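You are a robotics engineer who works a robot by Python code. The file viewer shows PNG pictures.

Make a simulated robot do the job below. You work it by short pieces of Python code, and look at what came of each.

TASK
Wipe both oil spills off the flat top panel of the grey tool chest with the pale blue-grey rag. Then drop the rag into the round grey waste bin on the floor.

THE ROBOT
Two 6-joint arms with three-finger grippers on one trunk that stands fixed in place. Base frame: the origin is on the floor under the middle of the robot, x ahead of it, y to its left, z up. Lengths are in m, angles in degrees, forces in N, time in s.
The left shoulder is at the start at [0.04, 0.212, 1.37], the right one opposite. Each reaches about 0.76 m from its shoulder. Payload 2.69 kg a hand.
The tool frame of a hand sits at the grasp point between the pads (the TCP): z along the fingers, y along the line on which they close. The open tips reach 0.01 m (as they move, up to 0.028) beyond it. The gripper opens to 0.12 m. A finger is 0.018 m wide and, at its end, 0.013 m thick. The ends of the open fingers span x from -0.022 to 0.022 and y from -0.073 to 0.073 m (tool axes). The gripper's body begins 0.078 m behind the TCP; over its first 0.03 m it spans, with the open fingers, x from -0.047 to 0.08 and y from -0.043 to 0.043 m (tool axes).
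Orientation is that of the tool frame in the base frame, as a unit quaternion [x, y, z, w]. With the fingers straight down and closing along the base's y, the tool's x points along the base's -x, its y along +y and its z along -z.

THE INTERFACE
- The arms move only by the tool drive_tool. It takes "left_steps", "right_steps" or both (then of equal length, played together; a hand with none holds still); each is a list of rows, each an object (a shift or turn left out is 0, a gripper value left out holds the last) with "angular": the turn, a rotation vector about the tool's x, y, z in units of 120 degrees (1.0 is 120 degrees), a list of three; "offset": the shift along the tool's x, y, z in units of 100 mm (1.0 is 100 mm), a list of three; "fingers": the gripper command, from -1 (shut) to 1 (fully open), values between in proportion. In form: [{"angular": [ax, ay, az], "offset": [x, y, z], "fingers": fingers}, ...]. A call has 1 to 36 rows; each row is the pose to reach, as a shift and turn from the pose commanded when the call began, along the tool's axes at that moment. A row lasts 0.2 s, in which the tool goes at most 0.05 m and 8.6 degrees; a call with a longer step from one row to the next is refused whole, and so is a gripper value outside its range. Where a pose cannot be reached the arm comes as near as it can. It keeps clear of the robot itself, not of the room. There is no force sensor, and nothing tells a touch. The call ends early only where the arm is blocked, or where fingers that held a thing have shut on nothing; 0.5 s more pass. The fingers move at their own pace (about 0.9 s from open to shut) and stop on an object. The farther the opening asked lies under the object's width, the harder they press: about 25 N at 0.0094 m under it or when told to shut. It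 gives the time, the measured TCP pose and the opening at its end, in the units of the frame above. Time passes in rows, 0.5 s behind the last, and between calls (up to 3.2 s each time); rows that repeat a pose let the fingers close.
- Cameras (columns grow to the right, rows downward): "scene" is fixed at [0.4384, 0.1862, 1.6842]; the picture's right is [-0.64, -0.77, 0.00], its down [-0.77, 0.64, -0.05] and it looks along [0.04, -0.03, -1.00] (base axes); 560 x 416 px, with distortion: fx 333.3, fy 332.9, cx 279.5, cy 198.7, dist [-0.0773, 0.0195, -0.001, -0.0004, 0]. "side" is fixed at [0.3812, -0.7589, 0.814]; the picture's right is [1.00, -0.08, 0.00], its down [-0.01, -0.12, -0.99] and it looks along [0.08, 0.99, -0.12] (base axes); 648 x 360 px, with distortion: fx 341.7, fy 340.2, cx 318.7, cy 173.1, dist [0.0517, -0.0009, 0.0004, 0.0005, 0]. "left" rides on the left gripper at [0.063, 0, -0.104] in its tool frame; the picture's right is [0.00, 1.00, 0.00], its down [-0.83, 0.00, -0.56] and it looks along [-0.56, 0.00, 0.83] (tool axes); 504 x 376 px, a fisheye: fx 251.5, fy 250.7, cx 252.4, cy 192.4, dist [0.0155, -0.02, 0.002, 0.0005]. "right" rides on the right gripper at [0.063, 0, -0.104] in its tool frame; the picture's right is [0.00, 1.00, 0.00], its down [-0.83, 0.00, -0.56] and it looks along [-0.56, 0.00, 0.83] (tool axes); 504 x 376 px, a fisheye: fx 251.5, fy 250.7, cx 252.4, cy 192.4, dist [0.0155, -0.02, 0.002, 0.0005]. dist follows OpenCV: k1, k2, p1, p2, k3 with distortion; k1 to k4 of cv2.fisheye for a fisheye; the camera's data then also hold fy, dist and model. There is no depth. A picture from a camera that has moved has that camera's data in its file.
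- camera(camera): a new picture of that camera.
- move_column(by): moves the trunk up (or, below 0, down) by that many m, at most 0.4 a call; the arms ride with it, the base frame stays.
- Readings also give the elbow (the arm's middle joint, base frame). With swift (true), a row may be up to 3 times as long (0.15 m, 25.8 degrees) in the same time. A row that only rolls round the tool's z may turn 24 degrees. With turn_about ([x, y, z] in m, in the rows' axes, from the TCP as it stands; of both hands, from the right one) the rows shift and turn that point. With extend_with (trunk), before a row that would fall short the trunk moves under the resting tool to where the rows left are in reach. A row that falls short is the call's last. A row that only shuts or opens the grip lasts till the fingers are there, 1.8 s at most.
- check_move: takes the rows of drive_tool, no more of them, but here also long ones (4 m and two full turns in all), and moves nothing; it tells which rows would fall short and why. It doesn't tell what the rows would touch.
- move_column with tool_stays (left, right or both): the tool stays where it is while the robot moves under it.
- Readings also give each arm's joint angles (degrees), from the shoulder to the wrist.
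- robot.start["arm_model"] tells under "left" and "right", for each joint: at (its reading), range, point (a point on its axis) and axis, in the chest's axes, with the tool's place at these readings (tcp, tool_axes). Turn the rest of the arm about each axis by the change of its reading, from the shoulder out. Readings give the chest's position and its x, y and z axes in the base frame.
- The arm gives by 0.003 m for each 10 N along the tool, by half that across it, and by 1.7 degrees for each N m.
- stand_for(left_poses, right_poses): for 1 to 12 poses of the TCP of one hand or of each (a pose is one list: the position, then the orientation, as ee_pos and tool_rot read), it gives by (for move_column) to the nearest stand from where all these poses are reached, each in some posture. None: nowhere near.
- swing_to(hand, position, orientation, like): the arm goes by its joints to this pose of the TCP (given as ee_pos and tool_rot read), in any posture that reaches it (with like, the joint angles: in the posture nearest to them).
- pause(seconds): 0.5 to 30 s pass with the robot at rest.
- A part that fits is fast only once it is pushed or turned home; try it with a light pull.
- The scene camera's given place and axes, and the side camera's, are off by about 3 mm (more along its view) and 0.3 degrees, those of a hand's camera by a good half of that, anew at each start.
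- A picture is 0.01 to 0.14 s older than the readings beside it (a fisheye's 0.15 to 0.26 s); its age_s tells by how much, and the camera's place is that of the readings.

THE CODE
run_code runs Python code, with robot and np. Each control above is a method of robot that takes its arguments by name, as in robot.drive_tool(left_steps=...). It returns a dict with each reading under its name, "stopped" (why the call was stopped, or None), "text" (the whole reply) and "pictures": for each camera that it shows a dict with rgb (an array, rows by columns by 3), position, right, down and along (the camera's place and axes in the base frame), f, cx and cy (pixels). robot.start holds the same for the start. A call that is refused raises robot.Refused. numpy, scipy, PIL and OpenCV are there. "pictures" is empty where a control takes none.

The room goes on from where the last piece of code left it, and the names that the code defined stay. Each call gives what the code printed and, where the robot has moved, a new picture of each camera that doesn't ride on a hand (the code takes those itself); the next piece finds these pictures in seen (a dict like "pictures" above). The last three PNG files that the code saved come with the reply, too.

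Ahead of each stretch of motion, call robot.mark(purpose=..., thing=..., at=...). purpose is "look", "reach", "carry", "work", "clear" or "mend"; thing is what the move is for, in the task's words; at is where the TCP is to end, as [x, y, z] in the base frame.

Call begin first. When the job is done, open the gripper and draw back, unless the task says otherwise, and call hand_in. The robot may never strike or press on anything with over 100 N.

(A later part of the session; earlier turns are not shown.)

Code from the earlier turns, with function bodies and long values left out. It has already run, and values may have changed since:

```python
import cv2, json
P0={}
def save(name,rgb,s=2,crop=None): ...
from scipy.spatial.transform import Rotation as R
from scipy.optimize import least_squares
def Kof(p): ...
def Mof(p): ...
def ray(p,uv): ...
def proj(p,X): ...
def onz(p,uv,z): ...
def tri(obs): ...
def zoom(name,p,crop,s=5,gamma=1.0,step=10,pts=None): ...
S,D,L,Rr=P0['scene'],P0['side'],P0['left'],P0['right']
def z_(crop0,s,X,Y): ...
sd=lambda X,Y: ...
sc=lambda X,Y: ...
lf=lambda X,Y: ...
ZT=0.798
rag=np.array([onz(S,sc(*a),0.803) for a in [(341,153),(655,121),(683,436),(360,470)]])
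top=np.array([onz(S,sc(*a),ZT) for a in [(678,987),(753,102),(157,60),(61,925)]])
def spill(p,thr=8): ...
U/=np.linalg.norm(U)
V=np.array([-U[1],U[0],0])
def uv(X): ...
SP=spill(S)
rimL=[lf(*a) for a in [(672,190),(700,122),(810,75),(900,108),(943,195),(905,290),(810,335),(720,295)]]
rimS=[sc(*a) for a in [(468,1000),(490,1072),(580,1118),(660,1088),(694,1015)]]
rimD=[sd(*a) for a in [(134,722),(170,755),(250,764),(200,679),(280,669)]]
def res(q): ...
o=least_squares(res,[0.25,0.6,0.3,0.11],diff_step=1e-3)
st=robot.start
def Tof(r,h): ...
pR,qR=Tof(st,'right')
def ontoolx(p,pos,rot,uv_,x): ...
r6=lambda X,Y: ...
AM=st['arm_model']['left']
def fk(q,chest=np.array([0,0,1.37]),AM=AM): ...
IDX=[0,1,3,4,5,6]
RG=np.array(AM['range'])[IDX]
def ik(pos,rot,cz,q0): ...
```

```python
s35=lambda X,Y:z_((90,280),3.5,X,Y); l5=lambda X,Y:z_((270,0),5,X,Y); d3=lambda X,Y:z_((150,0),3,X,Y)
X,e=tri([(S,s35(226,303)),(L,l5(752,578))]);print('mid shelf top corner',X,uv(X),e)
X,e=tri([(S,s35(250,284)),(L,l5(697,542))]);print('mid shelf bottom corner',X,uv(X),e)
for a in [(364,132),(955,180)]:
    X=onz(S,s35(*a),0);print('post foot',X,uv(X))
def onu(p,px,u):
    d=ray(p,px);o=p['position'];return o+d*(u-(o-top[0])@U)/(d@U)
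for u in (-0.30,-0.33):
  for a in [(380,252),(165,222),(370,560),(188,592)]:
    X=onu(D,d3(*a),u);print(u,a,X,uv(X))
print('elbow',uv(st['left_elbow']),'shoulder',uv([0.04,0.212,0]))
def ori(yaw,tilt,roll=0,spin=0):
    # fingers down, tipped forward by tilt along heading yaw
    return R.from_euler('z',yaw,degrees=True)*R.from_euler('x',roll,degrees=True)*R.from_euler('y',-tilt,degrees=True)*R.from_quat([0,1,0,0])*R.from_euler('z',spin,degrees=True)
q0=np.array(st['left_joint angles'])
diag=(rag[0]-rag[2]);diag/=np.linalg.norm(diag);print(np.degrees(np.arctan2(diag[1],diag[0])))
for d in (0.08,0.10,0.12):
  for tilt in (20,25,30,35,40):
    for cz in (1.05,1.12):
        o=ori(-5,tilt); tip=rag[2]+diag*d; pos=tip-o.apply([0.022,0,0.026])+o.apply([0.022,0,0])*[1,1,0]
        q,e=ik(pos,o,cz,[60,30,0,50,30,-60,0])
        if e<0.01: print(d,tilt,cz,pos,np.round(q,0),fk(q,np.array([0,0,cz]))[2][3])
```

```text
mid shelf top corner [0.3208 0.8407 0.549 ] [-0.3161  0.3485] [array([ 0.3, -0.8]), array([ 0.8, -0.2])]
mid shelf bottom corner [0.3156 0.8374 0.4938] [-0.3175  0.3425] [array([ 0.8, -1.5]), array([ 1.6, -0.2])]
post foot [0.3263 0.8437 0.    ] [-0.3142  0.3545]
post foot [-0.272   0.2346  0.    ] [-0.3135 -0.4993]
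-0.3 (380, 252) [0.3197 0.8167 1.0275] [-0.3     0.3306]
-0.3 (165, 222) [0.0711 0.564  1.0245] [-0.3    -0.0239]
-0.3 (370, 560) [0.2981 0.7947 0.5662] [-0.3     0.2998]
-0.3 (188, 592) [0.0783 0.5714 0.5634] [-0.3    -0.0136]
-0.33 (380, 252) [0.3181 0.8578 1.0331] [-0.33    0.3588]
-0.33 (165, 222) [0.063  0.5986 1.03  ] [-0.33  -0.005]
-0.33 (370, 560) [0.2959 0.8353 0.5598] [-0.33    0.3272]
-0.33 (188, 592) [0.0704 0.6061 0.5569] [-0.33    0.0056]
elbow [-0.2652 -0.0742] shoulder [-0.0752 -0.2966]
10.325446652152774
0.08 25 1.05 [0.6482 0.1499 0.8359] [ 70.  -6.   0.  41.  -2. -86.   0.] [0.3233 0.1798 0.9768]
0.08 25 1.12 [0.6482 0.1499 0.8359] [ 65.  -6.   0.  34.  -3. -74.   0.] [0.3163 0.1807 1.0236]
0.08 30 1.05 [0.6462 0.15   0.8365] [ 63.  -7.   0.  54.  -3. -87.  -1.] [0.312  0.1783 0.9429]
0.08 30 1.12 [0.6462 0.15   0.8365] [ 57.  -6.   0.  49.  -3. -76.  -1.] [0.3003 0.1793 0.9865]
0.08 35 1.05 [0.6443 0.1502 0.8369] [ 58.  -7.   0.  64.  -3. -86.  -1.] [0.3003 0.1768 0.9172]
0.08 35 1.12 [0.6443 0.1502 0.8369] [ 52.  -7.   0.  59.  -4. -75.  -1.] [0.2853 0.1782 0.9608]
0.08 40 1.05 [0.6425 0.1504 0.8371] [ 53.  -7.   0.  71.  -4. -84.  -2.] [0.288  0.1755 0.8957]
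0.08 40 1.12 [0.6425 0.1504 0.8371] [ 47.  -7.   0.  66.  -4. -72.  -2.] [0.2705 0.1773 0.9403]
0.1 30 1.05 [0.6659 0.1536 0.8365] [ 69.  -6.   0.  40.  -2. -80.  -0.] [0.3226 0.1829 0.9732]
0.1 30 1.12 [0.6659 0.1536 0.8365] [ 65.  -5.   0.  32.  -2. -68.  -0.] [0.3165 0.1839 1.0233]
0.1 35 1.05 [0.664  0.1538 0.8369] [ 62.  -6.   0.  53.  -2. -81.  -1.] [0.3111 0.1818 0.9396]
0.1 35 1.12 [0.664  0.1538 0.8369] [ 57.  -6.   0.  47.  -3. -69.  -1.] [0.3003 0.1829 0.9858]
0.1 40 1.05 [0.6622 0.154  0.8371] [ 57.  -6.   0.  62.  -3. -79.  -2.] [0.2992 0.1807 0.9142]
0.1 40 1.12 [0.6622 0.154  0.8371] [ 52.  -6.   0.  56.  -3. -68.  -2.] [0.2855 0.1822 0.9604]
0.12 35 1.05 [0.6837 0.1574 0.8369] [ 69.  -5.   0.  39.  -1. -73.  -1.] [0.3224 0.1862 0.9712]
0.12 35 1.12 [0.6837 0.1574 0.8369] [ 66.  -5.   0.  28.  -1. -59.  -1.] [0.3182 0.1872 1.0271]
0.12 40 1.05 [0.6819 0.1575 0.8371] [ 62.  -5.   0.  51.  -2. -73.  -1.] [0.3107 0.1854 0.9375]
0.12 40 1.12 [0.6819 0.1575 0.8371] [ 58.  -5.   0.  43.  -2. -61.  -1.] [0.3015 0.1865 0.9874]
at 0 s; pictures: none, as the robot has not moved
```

```python
from scipy.spatial.transform import Slerp
def ext(w): return 0.028-(0.06-np.sqrt(0.06**2-(w/2-0.017)**2))
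def fcmd(w): return float(np.clip(w/0.06-1,-1,1))
cmd={'p':np.array(st['left_ee_pos']),'r':R.from_quat(st['left_tool_rot'])}
def rows_of(poses):
    out=[]
    for a in poses:
        p,r=a[0],a[1]
        row={'offset':(cmd['r'].inv().apply(np.array(p)-cmd['p'])/0.1).tolist(),'angular':(np.degrees((cmd['r'].inv()*r).as_rotvec())/120).tolist()}
        if len(a)>2 and a[2] is not None: row['fingers']=fcmd(a[2])
        out.append(row)
    return out
def line(p0,r0,p1,r1,n,w0=None,w1=None,ease=True):
    sl=Slerp([0,1],R.concatenate([r0,r1]));o=[]
    for i in range(1,n+1):
        t=i/n
        if ease: t=0.5*t+0.5*(3*t*t-2*t**3)
        o.append((np.array(p0)*(1-t)+np.array(p1)*t,sl(min(t,1)),None if w1 is None else w0+(w1-w0)*t))
    return o
def trace(poses,cz,q,show=True):
    for a in poses:
        q,e=ik(a[0],a[1],cz,q);pts=fk(q,np.array([0,0,cz]))[2]
        if show: print(np.round(a[0],3),np.round(q,0),round(e,3),'elbow',np.round(uv(pts[3]),3),round(pts[3][2],3),'wrist',np.round(uv(pts[5]),3),round(pts[5][2],3))
    return q
def drive(poses,**k):
    r=robot.drive_tool(left_steps=rows_of(poses),**k)
    cmd['p']=np.array(poses[-1][0]);cmd['r']=poses[-1][1]
    p,q=Tof(r,'left')
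    print(r['text']);print('stopped',r['stopped'],'err mm',np.round((p-cmd['p'])*1000,1),'deg',np.round(np.degrees((q*cmd['r'].inv()).as_rotvec()),2))
    return r
A=line(cmd['p'],cmd['r'],[0.63,0.17,1.16],ori(-3,32),14,0.12,0.08)
q=trace(A,1.37,q0)
print(robot.check_move(left_steps=rows_of(A))['text'])
print('wipe')
def xy(u,v,z): return np.array([*(top[0]+u*U+v*V)[:2],z])
for cz in (1.10,1.06):
  for u,v in [(0.31,0.08),(0.31,0.12),(0.27,0.1),(0.23,0.1),(0.17,0.13),(0.13,0.1),(0.09,0.1)]:
    for tilt in (0,5,10,15,20):
        o=ori(5,tilt);pos=xy(u,v,0.80)-o.apply([0,0,0.027])
        qq,e=ik(pos,o,cz,q)
        if e<0.003 and qq[3]>24: print(cz,u,v,tilt,pos,np.round(qq));break
```

```text
[0.255 0.349 1.065] [ -8.  68.   0. 134.  68. -98.  40.] 0.0 elbow [-0.257 -0.094] 1.257 wrist [-0.022 -0.051] 1.285
[0.277 0.339 1.07 ] [   1.   56.    0.  132.   63. -110.   36.] 0.0 elbow [-0.224 -0.101] 1.208 wrist [-0.004 -0.048] 1.29
[0.304 0.326 1.077] [   7.   49.    0.  131.   59. -115.   33.] 0.03 elbow [-0.194 -0.102] 1.184 wrist [ 0.01  -0.044] 1.296
[0.333 0.312 1.085] [  11.   44.    0.  129.   55. -115.   30.] 0.085 elbow [-0.17  -0.103] 1.17 wrist [ 0.022 -0.038] 1.3
[0.365 0.297 1.093] [  16.   39.    0.  126.   50. -115.   26.] 0.134 elbow [-0.14  -0.104] 1.157 wrist [ 0.037 -0.033] 1.302
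[0.399 0.28  1.101] [  20.   32.    0.  122.   44. -115.   21.] 0.171 elbow [-0.104 -0.108] 1.146 wrist [ 0.058 -0.027] 1.304
[0.434 0.264 1.11 ] [  25.   24.    0.  118.   35. -115.   15.] 0.185 elbow [-0.06  -0.115] 1.139 wrist [ 0.085 -0.022] 1.307
[0.469 0.247 1.119] [  30.   15.    0.  113.   23. -115.    8.] 0.164 elbow [-0.009 -0.126] 1.14 wrist [ 0.122 -0.021] 1.311
[0.503 0.231 1.128] [  37.    6.    0.  104.    9. -115.    1.] 0.089 elbow [ 0.044 -0.136] 1.154 wrist [ 0.169 -0.018] 1.323
[0.535 0.215 1.136] [  44.    1.    0.   94.    3. -113.   -1.] 0.0 elbow [ 0.079 -0.135] 1.179 wrist [ 0.208 -0.007] 1.337
[0.565 0.201 1.143] [  48.   -1.    0.   86.    0. -108.   -2.] 0.0 elbow [ 0.096 -0.135] 1.194 wrist [ 0.233 -0.002] 1.34
[0.591 0.189 1.15 ] [  51.   -3.    0.   79.   -1. -102.   -2.] 0.0 elbow [ 0.11  -0.135] 1.209 wrist [0.255 0.003] 1.343
[0.613 0.178 1.156] [ 55.  -4.   0.  73.  -2. -97.  -1.] 0.0 elbow [ 0.121 -0.134] 1.223 wrist [0.273 0.007] 1.345
[0.63 0.17 1.16] [ 57.  -5.   0.  67.  -3. -92.  -1.] 0.0 elbow [ 0.128 -0.132] 1.235 wrist [0.287 0.01 ] 1.347
left hand would fall short: row 3, 4, 5, 6, 7, 8, 9, 10, 11, 12, 13, 14 (row 3: joint 5 at its end (1 is at the shoulder); short by 0.012 m and 1.0 degrees; another posture of the arm reaches the last pose; with extend_with the robot looks for a place from which the rows are in reach)
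wipe
1.1 0.31 0.08 5 [0.5764 0.21   0.8269] [  66.   -0.    0.   39.   -1. -101.    5.]
1.1 0.31 0.12 10 [0.6021 0.2383 0.8266] [ 70.   3.   0.  31.   0. -91.   3.]
1.1 0.27 0.1 0 [0.5643 0.2525 0.827 ] [  71.    5.    0.   30.    2. -101.    1.]
1.1 0.23 0.1 0 [0.5357 0.2806 0.827 ] [  60.    9.    0.   52.    5. -113.   -1.]
1.1 0.17 0.13 0 [0.514  0.3441 0.827 ] [  57.   17.    0.   57.   10. -115.   -5.]
1.1 0.13 0.1 20 [0.4553 0.3499 0.8254] [  29.   31.    0.  105.   31. -112.   12.]
1.1 0.09 0.1 15 [0.429  0.3782 0.8261] [  28.   38.    0.  104.   39. -114.   13.]
1.06 0.31 0.08 5 [0.5764 0.21   0.8269] [  70.   -0.    0.   41.   -1. -106.    5.]
1.06 0.31 0.12 10 [0.6021 0.2383 0.8266] [ 73.   3.   0.  34.   0. -97.   3.]
1.06 0.27 0.1 0 [0.5643 0.2525 0.827 ] [  74.    5.    0.   33.    1. -107.    1.]
1.06 0.17 0.13 20 [0.5048 0.3433 0.8254] [  43.   24.    0.   92.   22. -115.    5.]
1.06 0.09 0.1 20 [0.4268 0.378  0.8254] [  28.   43.    0.  111.   45. -114.   19.]
at 0 s; pictures: scene, side
```

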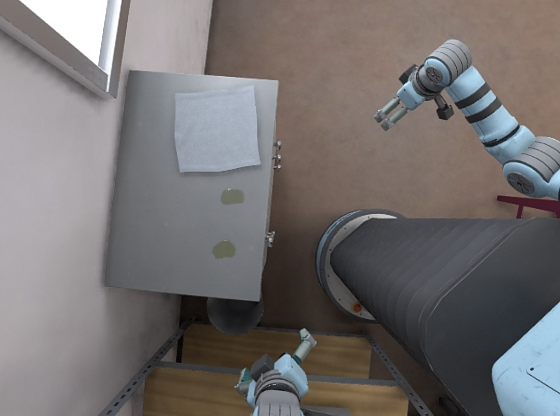

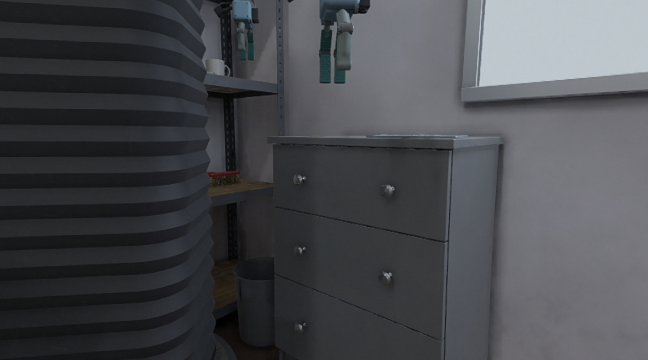

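```python
for cz in (1.14,1.17,1.20):
  print('cz',cz)
  for d in (0.095,0.11):
    for tilt in range(26,50,2):
        o=ori(-5,tilt); tip=rag[2]+diag*d; pos=tip-o.apply([0.022,0,0.026])+o.apply([0.022,0,0])*[1,1,0]
        qq,e=ik(pos,o,cz,q)
        if e<0.003 and qq[3]>28: print(' grasp',d,tilt,np.round(qq));break
  for u,v in [(0.30,0.08),(0.30,0.115),(0.27,0.1),(0.23,0.08),(0.17,0.125),(0.13,0.1),(0.09,0.08)]:
    ok=[]
    for tilt in (0,3,6,9,12,15,20):
        X=xy(u,v,0.80);yaw=np.degrees(np.arctan2(X[1]-.212,X[0]-.04))
        o=ori(yaw,tilt);pos=X-o.apply([0,0,0.027])
        qq,e=ik(pos,o,cz,q)
        if e<0.003 and qq[3]>24 and qq[5]>-113: ok.append(tilt)
    print(' ',u,v,ok)
def approach(pe,re,n=14,dip=0.035):
    sl=Slerp([0,1],R.concatenate([cmd['r'],re]));o=[]
    for i in range(1,n+1):
        t=i/n;s=0.5*t+0.5*(3*t*t-2*t**3)
        p=cmd['p']*(1-s)+np.array(pe)*s;p[2]-=dip*4*s*(1-s)
        o.append((p,sl(1-(1-t)**2),0.12+(0.08-0.12)*min(1,t*1.3)))
    return o
A=approach([0.655,0.16,1.10],ori(-3,36),14,0.02)
q=trace(A,1.37,q0)
print(robot.check_move(left_steps=rows_of(A))['text'])
```

```text
cz 1.14
 grasp 0.095 30 [ 63.  -6.   0.  33.  -2. -66.  -0.]
 grasp 0.11 34 [ 63.  -5.   0.  31.  -2. -60.  -1.]
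  0.3 0.08 [3, 6, 9, 12, 15, 20]
  0.3 0.115 [9, 12, 15, 20]
  0.27 0.1 [3, 6, 9, 12, 15, 20]
  0.23 0.08 [0, 3, 6, 9, 12, 15, 20]
  0.17 0.125 [0, 3, 6, 9, 12, 15, 20]
  0.13 0.1 [15, 20]
  0.09 0.08 [15, 20]
cz 1.17
 grasp 0.095 32 [ 59.  -5.   0.  32.  -3. -59.  -0.]
 grasp 0.11 36 [ 60.  -5.   0.  28.  -2. -53.  -1.]
  0.3 0.08 [6, 9, 12, 15, 20]
  0.3 0.115 [12, 15, 20]
  0.27 0.1 [3, 6, 9, 12, 15, 20]
  0.23 0.08 [0, 3, 6, 9, 12, 15, 20]
  0.17 0.125 [0, 3, 6, 9, 12, 15, 20]
  0.13 0.1 [3, 6, 9, 12, 15, 20]
  0.09 0.08 [9, 12, 15, 20]
cz 1.2
 grasp 0.095 36 [ 54.  -5.   0.  34.  -3. -52.  -1.]
 grasp 0.11 42 [ 53.  -5.   0.  33.  -2. -44.  -1.]
  0.3 0.08 [6, 9, 12, 15, 20]
  0.3 0.115 [12, 15, 20]
  0.27 0.1 [6, 9, 12, 15, 20]
  0.23 0.08 [0, 3, 6, 9, 12, 15, 20]
  0.17 0.125 [0, 3, 6, 9, 12, 15, 20]
  0.13 0.1 [0, 3, 6, 9, 12, 15, 20]
  0.09 0.08 [0, 3, 6, 9, 12, 15, 20]
[0.256 0.349 1.059] [-15.  75.   0. 136.  66. -85.  43.] 0.0 elbow [-0.269 -0.09 ] 1.292 wrist [-0.031 -0.06 ] 1.278
[0.28  0.338 1.057] [ -8.  63.   0. 135.  59. -95.  39.] 0.0 elbow [-0.253 -0.105] 1.235 wrist [-0.019 -0.064] 1.275
[0.308 0.325 1.056] [  -2.   51.    0.  134.   51. -103.   33.] 0.0 elbow [-0.22  -0.119] 1.185 wrist [-0.002 -0.064] 1.27
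[0.339 0.31  1.055] [   4.   40.    0.  131.   42. -108.   25.] 0.0 elbow [-0.177 -0.133] 1.148 wrist [ 0.02  -0.062] 1.265
[0.374 0.293 1.056] [   9.   30.    0.  127.   32. -110.   18.] 0.0 elbow [-0.13  -0.145] 1.123 wrist [ 0.047 -0.058] 1.261
[0.41  0.276 1.057] [  14.   21.    0.  122.   23. -110.   11.] 0.0 elbow [-0.084 -0.156] 1.112 wrist [ 0.076 -0.052] 1.258
[0.447 0.259 1.06 ] [  19.   14.    0.  116.   16. -107.    5.] 0.0 elbow [-0.041 -0.164] 1.11 wrist [ 0.107 -0.045] 1.257
[0.484 0.241 1.064] [  24.    8.    0.  109.   10. -103.    1.] 0.0 elbow [-0.004 -0.168] 1.115 wrist [ 0.14  -0.037] 1.256
[0.52  0.224 1.07 ] [ 29.   4.   0. 101.   5. -98.  -1.] 0.0 elbow [ 0.028 -0.168] 1.126 wrist [ 0.173 -0.028] 1.258
[0.554 0.208 1.076] [ 34.   0.   0.  93.   2. -93.  -2.] 0.0 elbow [ 0.056 -0.166] 1.141 wrist [ 0.204 -0.019] 1.26
[0.586 0.193 1.082] [ 39.  -2.   0.  84.  -0. -88.  -2.] 0.0 elbow [ 0.079 -0.16 ] 1.159 wrist [ 0.234 -0.01 ] 1.264
[0.614 0.18  1.089] [ 44.  -4.   0.  74.  -2. -83.  -2.] 0.0 elbow [ 0.098 -0.154] 1.179 wrist [ 0.261 -0.002] 1.269
[0.637 0.168 1.095] [ 49.  -5.   0.  65.  -3. -78.  -1.] 0.0 elbow [ 0.113 -0.147] 1.201 wrist [0.284 0.006] 1.274
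[0.655 0.16  1.1  ] [ 54.  -6.   0.  56.  -4. -74.   0.] 0.0 elbow [ 0.125 -0.141] 1.222 wrist [0.303 0.012] 1.278
every row is in reach
at 0 s; pictures: scene, side
```

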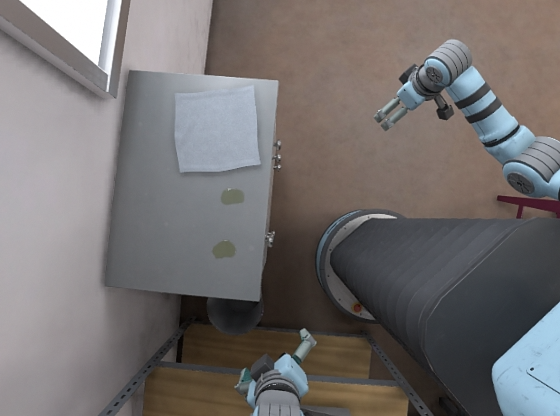

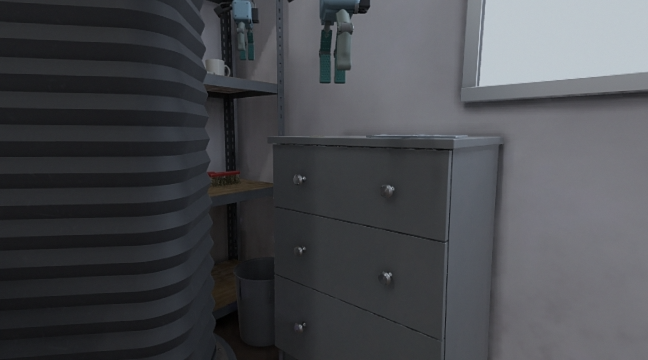

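```python
def tips(w):
    e=ext(w)
    two=np.array([[x,y,e] for x in(-.022,.022) for y in (w/2,w/2+.010)])
    one=np.array([[x,-y,e] for x in(-.009,.009) for y in (w/2,w/2+.010)])
    return two,one
def pinch_pose(c,w,zt,yaw=-2,tilt=33,maxroll=9):
    roll=min(maxroll,np.degrees(np.arctan2(0.013*np.sin(np.radians(tilt)),w+0.010)))
    o=ori(yaw,tilt,roll);two,one=tips(w)
    low=min(o.apply(two)[:,2].min(),o.apply(one)[:,2].min())
    p=np.array(c)-o.apply([0,0,ext(w)]);p[2]=zt-low
    return p,o,w
GC=rag[2]+diag*0.10; print(GC)
for w in (0.08,0.06,0.04,0.02,0.005):
    a=pinch_pose(GC,w,0.801);print(w,a[0],ik(a[0],a[1],1.155,q))
pre=pinch_pose(GC,0.08,0.835)
A=approach(pre[0]+[0,0,0.215],pre[1],14,0.012)
ck=robot.check_move(left_steps=rows_of(A))['text'];print(ck)
if 'every row' in ck:
    robot.mark(purpose='reach',thing='pale blue-grey rag',at=pinch_pose(GC,0.08,0.801)[0].tolist())
    r=drive(A)
    Pa=robot.camera(camera='left')['pictures']['left']
    if r['stopped'] is None:
        r=robot.move_column(by=-0.215);print(r['text'])
        cmd['p']=cmd['p']+[0,0,-0.215]
        Pb=robot.camera(camera='left')['pictures']['left']
        save('a.png',Pa['rgb']);save('b.png',Pb['rgb'])
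        Db=robot.camera(camera='side')['pictures']['side']
        zoom('c.png',Db,(330,60,490,160),8,0.7)
```

```text
[0.6789 0.1525 0.803 ]
0.08 [0.6661 0.1514 0.8294] (array([ 61.7045,  -7.8719,   0.    ,  27.9314, -11.3928, -57.3872,   5.8733]), np.float64(6.653605201129735e-13))
0.06 [0.6643 0.1508 0.8321] (array([ 60.7204,  -8.4707,   0.    ,  30.4829, -13.1276, -59.1355,   5.965 ]), np.float64(1.3110192388315498e-14))
0.04 [0.6635 0.1497 0.8332] (array([ 60.8113,  -9.4031,   0.    ,  30.208 , -16.2967, -59.3758,   6.8217]), np.float64(1.235652535030212e-13))
0.02 [0.6637 0.1494 0.8341] (array([ 61.1557,  -9.7592,   0.    ,  29.5229, -17.5856, -59.2402,   7.2665]), np.float64(1.5140446975907922e-12))
0.005 [0.6645 0.1496 0.8342] (array([ 61.6353,  -9.7116,   0.    ,  28.5285, -17.585 , -58.7421,   7.4478]), np.float64(9.064876695627318e-12))
every row is in reach
time: 3.3
left_ee_pos: [0.6688, 0.1522, 1.0787]
left_tool_rot: [0.029, 0.959, 0.034, 0.281]
left_opening: 0.0797
left_joint angles: [62.2, -8.1, 0.0, 35.2, -11.0, -65.3, 4.5]
left_elbow: [0.3109, 0.17, 1.2595]
right_ee_pos: [0.4548, -0.2121, 0.9102]
right_tool_rot: [0.0, 1.0, -0.001, 0.001]
right_opening: 0.1202
right_joint angles: [30.7, 0.0, 0.0, 65.5, -0.1, -96.2, 0.0]
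right_elbow: [0.214, -0.2114, 1.1308]
left joints allow a turn about the tool's z of: [170.0, -160.0]
trunk travel left (down, up): [-0.497, 0.0]
chest position: [0.0014, -0.0006, 1.3701]
chest axes: [[1.0, 0.0, -0.0006], [0.0, 1.0, 0.0003], [0.0006, -0.0003, 1.0]]
stopped None err mm [2.7 0.8 0.3] deg [ 0.19  0.42 -0.06]
time: 6.4
left_ee_pos: [0.6699, 0.1518, 0.8656]
left_tool_rot: [0.027, 0.958, 0.034, 0.284]
left_opening: 0.0797
left_joint angles: [62.6, -8.1, 0.0, 34.6, -10.8, -64.8, 4.5]
left_elbow: [0.3085, 0.1712, 1.0496]
right_ee_pos: [0.4544, -0.2126, 0.6963]
right_tool_rot: [0.0, 1.0, -0.001, 0.001]
right_opening: 0.1202
right_joint angles: [30.7, 0.0, 0.0, 65.8, -0.1, -96.5, 0.0]
right_elbow: [0.212, -0.2114, 0.9162]
trunk travel left (down, up): [-0.282, 0.215]
chest position: [-0.0005, 0.0002, 1.1564]
chest axes: [[1.0, 0.0, -0.0001], [0.0, 1.0, 0.0001], [0.0001, -0.0001, 1.0]]
at 6 s; pictures: scene, side, a.png, b.png, c.png
```

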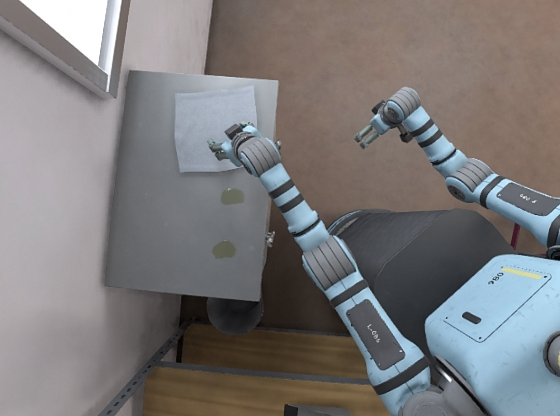

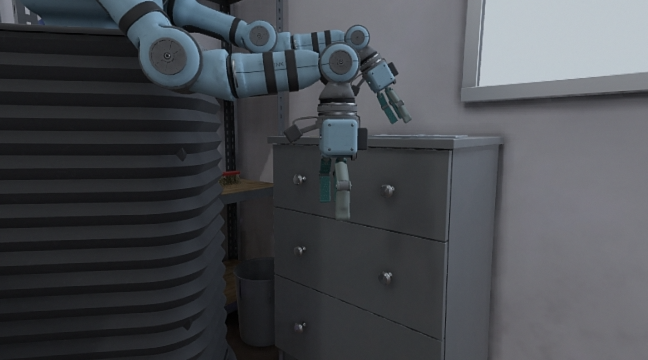

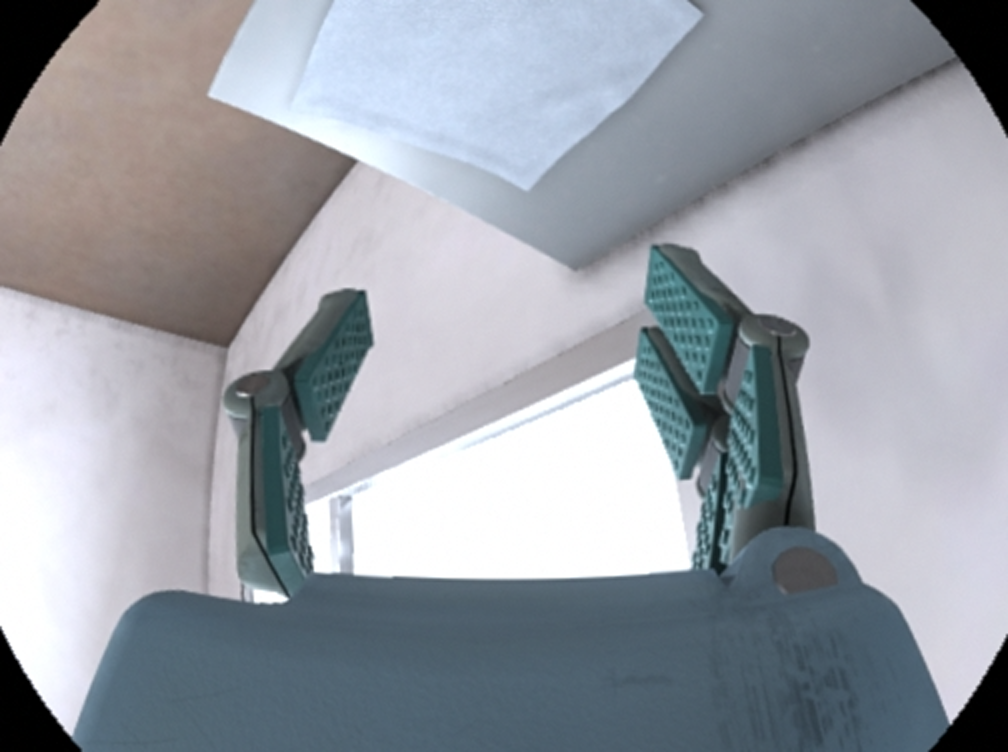

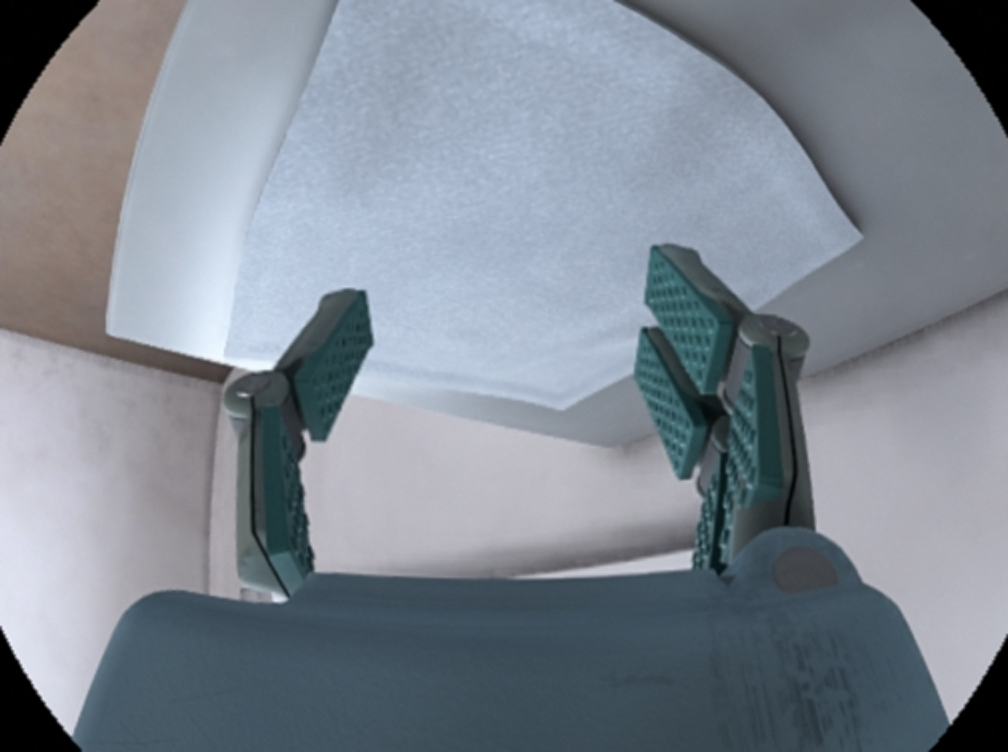

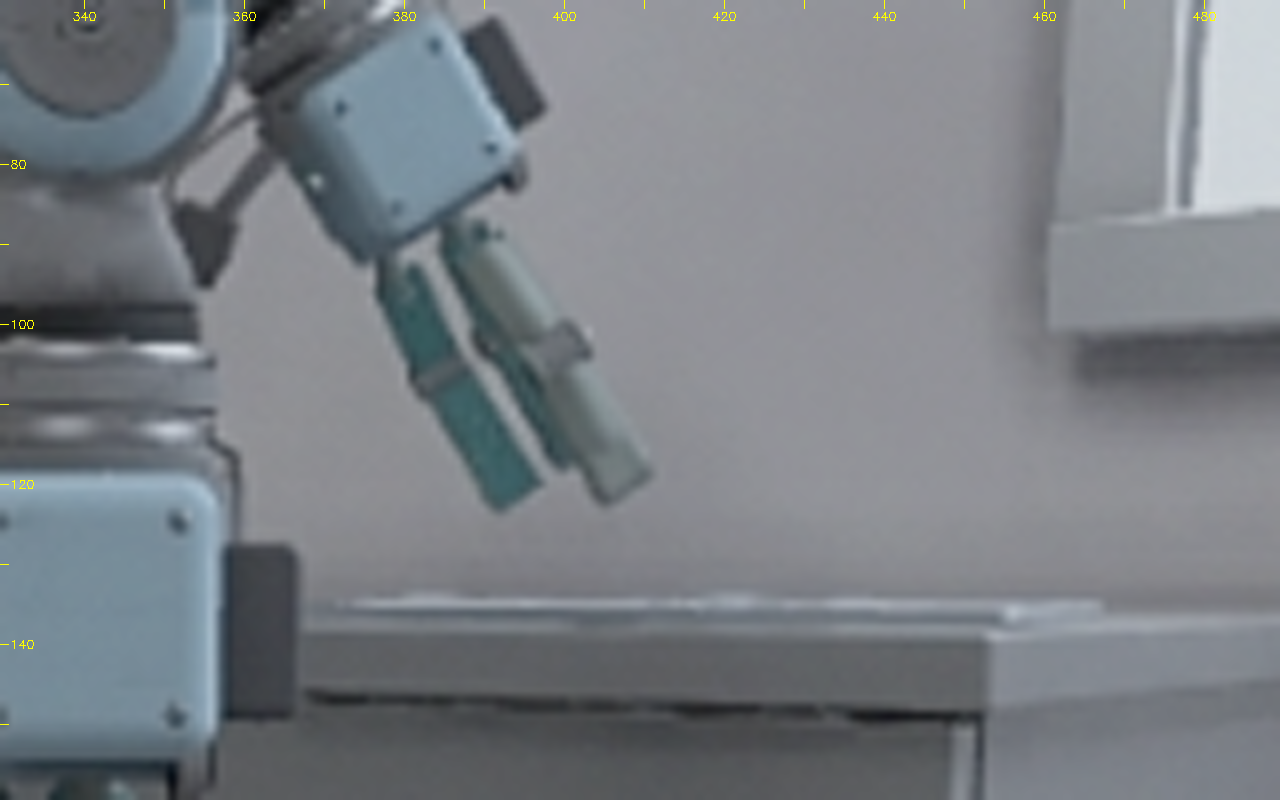

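```python
pL,qL=Tof(r,'left');print(cmd['p'],pL)
two,one=tips(0.0797)
T2=pL+qL.apply(two);T1=pL+qL.apply(one)
print(T2,proj(D,T2));print(T1,proj(D,T1))
d8=lambda X,Y:z_((330,60),8,X,Y)
print(d8(500,514),d8(543,485),d8(607,508),d8(654,475))
h=lambda X,Y:(X/2-.5,Y/2-.5)
print('tip',ontoolx(Pb,pL,qL,h(654,246),0.022),ontoolx(Pb,pL,qL,h(364,291),0.009))
p0,r0=Tof(st,'left');print('tip0',ontoolx(L,p0,r0,h(738,267),0.022),ontoolx(L,p0,r0,h(284,314),0.009))
print('FR',tri([(Pa,h(208,95)),(Pb,h(106,333))]))
print('ragL',tri([(Pa,h(703,14)),(Pb,h(863,237))]))
print('ragFar',tri([(Pa,h(528,191)),(Pb,h(563,409))]))
print('BR',tri([(Pa,h(576,270)),(Pb,h(613,448))]))
print(proj(D,[[0.68,0.15,z] for z in (0.798,0.802,0.806)]))
```

```text
[0.6661 0.1514 0.8634] [0.6699 0.1518 0.8656]
[[0.7024 0.1911 0.8611]
 [0.7028 0.2011 0.8619]
 [0.6656 0.1942 0.8372]
 [0.6659 0.2042 0.838 ]] [[405.5575 114.6555]
 [404.5019 114.5445]
 [392.0019 123.3014]
 [391.0889 123.103 ]]
[[0.689  0.1126 0.8476]
 [0.6886 0.1027 0.8468]
 [0.6739 0.1139 0.8379]
 [0.6736 0.1039 0.8371]] [[410.4245 118.419 ]
 [411.653  118.5845]
 [404.3654 122.2695]
 [405.5225 122.4784]]
(392.0, 123.75) (397.375, 120.125) (405.375, 123.0) (411.25, 118.875)
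tip [0.022  0.0437 0.0339] [ 0.009  -0.0414  0.0315]
tip0 [0.022  0.0598 0.0102] [ 0.009  -0.0579  0.0108]
FR (array([ 0.7309, -0.0557,  0.7923]), [array([-0.4, -0.2]), array([0.6, 0.2])])
ragL (array([0.7042, 0.3145, 0.7991]), [array([ 1.1, -0.9]), array([-1.9,  1.1])])
ragFar (array([0.891 , 0.1889, 0.7964]), [array([ 0.7, -0.1]), array([-0.9,  0.1])])
BR (array([1.0273, 0.2464, 0.7924]), [array([ 1.3, -0.3]), array([-1.6,  0.3])])
[[401.6744 137.5408]
 [401.7218 136.0546]
 [401.7695 134.5665]]
at 6 s; pictures: none, as the robot has not moved
```

```python
cmd['p']=cmd['p']+[0,0,0.0014]
g=pinch_pose(GC,0.08,0.7995)
r=drive(line(cmd['p'],cmd['r'],g[0],g[1],4))
def look(crop=(330,60,490,160)):
    global Pb,Db,Sb
    Pb=robot.camera(camera='left')['pictures']['left'];save('b.png',Pb['rgb'])
    Db=robot.camera(camera='side')['pictures']['side'];zoom('c.png',Db,crop,1200//(crop[2]-crop[0]),0.7)
    Sb=robot.camera(camera='scene')['pictures']['scene'];zoom('a.png',Sb,(90,55,320,350),3.5,0.8)
look()
```

```text
time: 7.7
left_ee_pos: [0.6693, 0.1528, 0.8311]
left_tool_rot: [0.027, 0.957, 0.033, 0.286]
left_opening: 0.08
left_joint angles: [64.5, -7.8, 0.0, 21.9, -11.6, -54.0, 6.8]
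left_elbow: [0.314, 0.1731, 1.0544]
right_ee_pos: [0.4536, -0.2118, 0.6969]
right_tool_rot: [0.0, 1.0, -0.001, 0.002]
right_opening: 0.1202
right_joint angles: [30.7, 0.0, 0.0, 65.7, -0.1, -96.4, 0.0]
right_elbow: [0.212, -0.2114, 0.9162]
left joints allow a turn about the tool's z of: [180.0, -160.0]
trunk travel left (down, up): [-0.282, 0.215]
chest position: [-0.0011, -0.0003, 1.1555]
chest axes: [[1.0, 0.0001, 0.001], [-0.0001, 1.0, 0.0003], [-0.001, -0.0003, 1.0]]
stopped None err mm [3.2 1.4 3.2] deg [ 0.01 -0.2   0.1 ]
at 8 s; pictures: scene, side, b.png, c.png, a.png
```

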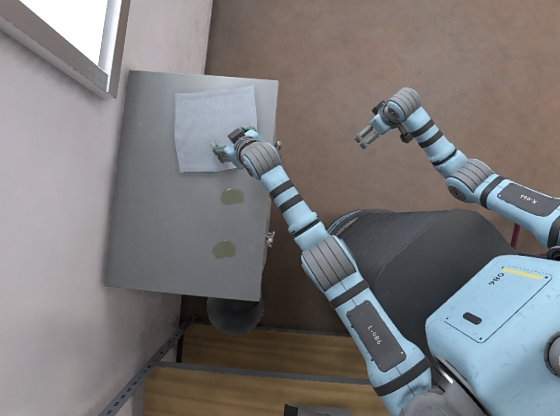

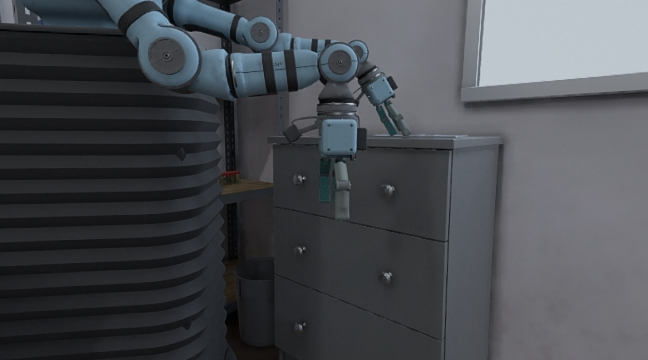

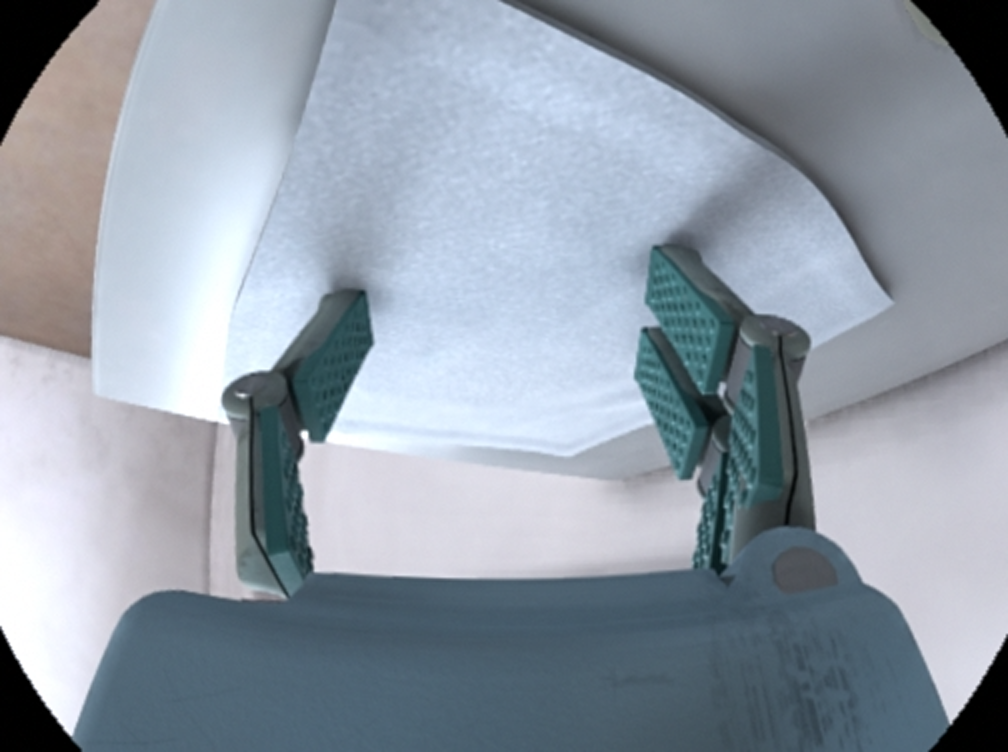

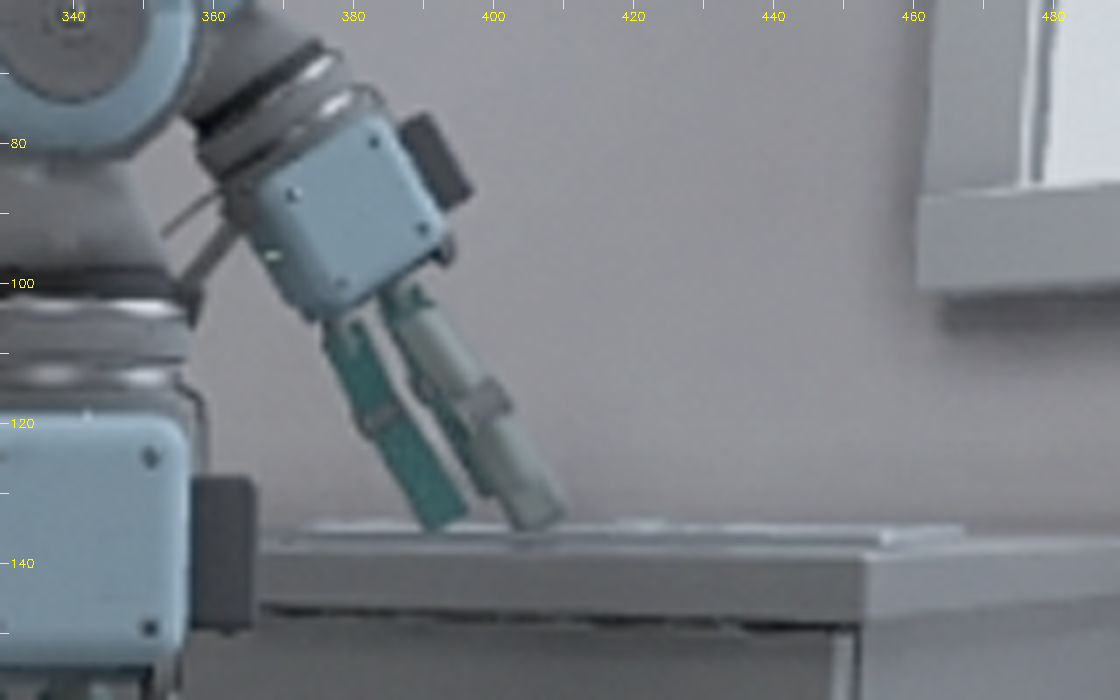

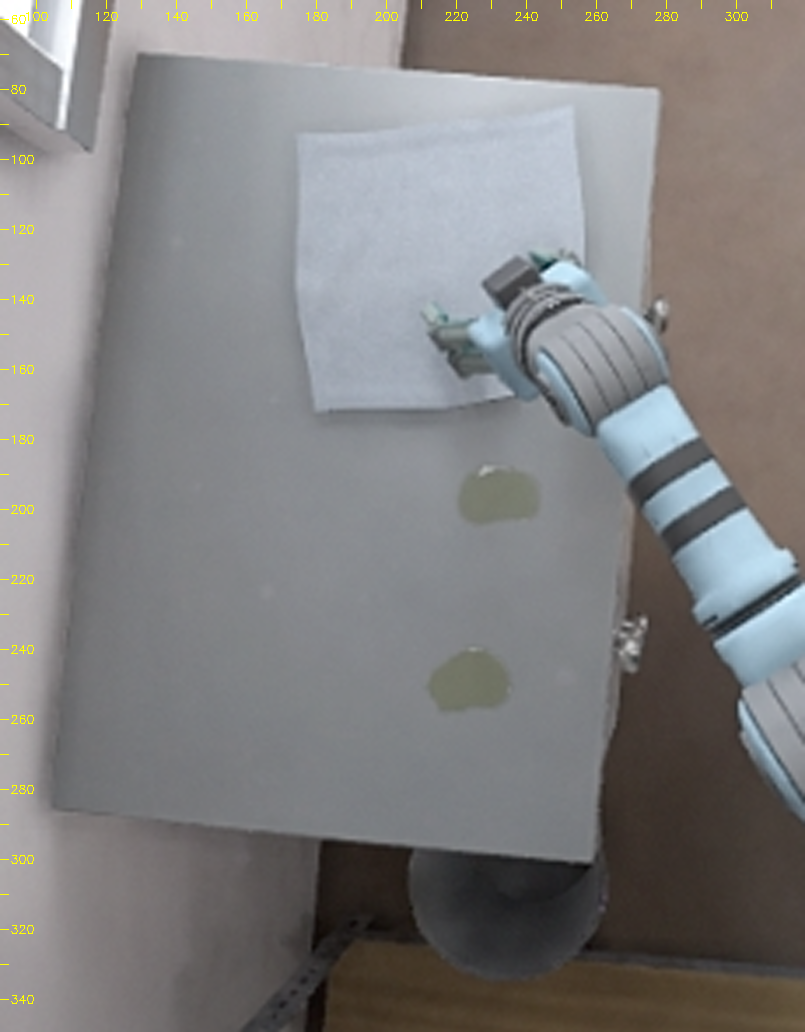

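```python
G=[pinch_pose(GC-[0.0008*i,0,0],w,0.797) for i,w in enumerate((0.08,0.068,0.056,0.044,0.032,0.02))]
e_=pinch_pose(GC-[0.005,0,0],0.01,0.797)
G+=[(e_[0],e_[1],0.0)]*2
r=drive(G)
look()
```

```text
time: 14.9
left_ee_pos: [0.6629, 0.1513, 0.8349]
left_tool_rot: [0.039, 0.954, 0.075, 0.288]
left_opening: 0.0061
left_joint angles: [60.9, -9.8, 0.0, 29.5, -18.3, -58.7, 7.5]
left_elbow: [0.3048, 0.1585, 1.039]
right_ee_pos: [0.4532, -0.2118, 0.6969]
right_tool_rot: [0.0, 1.0, -0.001, 0.002]
right_opening: 0.1202
right_joint angles: [30.7, 0.0, 0.0, 65.7, 0.0, -96.3, 0.0]
right_elbow: [0.212, -0.2114, 0.9162]
left joints allow a turn about the tool's z of: [180.0, -160.0]
trunk travel left (down, up): [-0.282, 0.215]
chest position: [-0.0017, -0.0008, 1.156]
chest axes: [[1.0, 0.0, 0.0017], [0.0, 1.0, 0.0001], [-0.0017, -0.0001, 1.0]]
stopped None err mm [3.7 1.8 4.7] deg [ 0.51 -0.46  0.12]
at 15 s; pictures: scene, side, b.png, c.png, a.png
```

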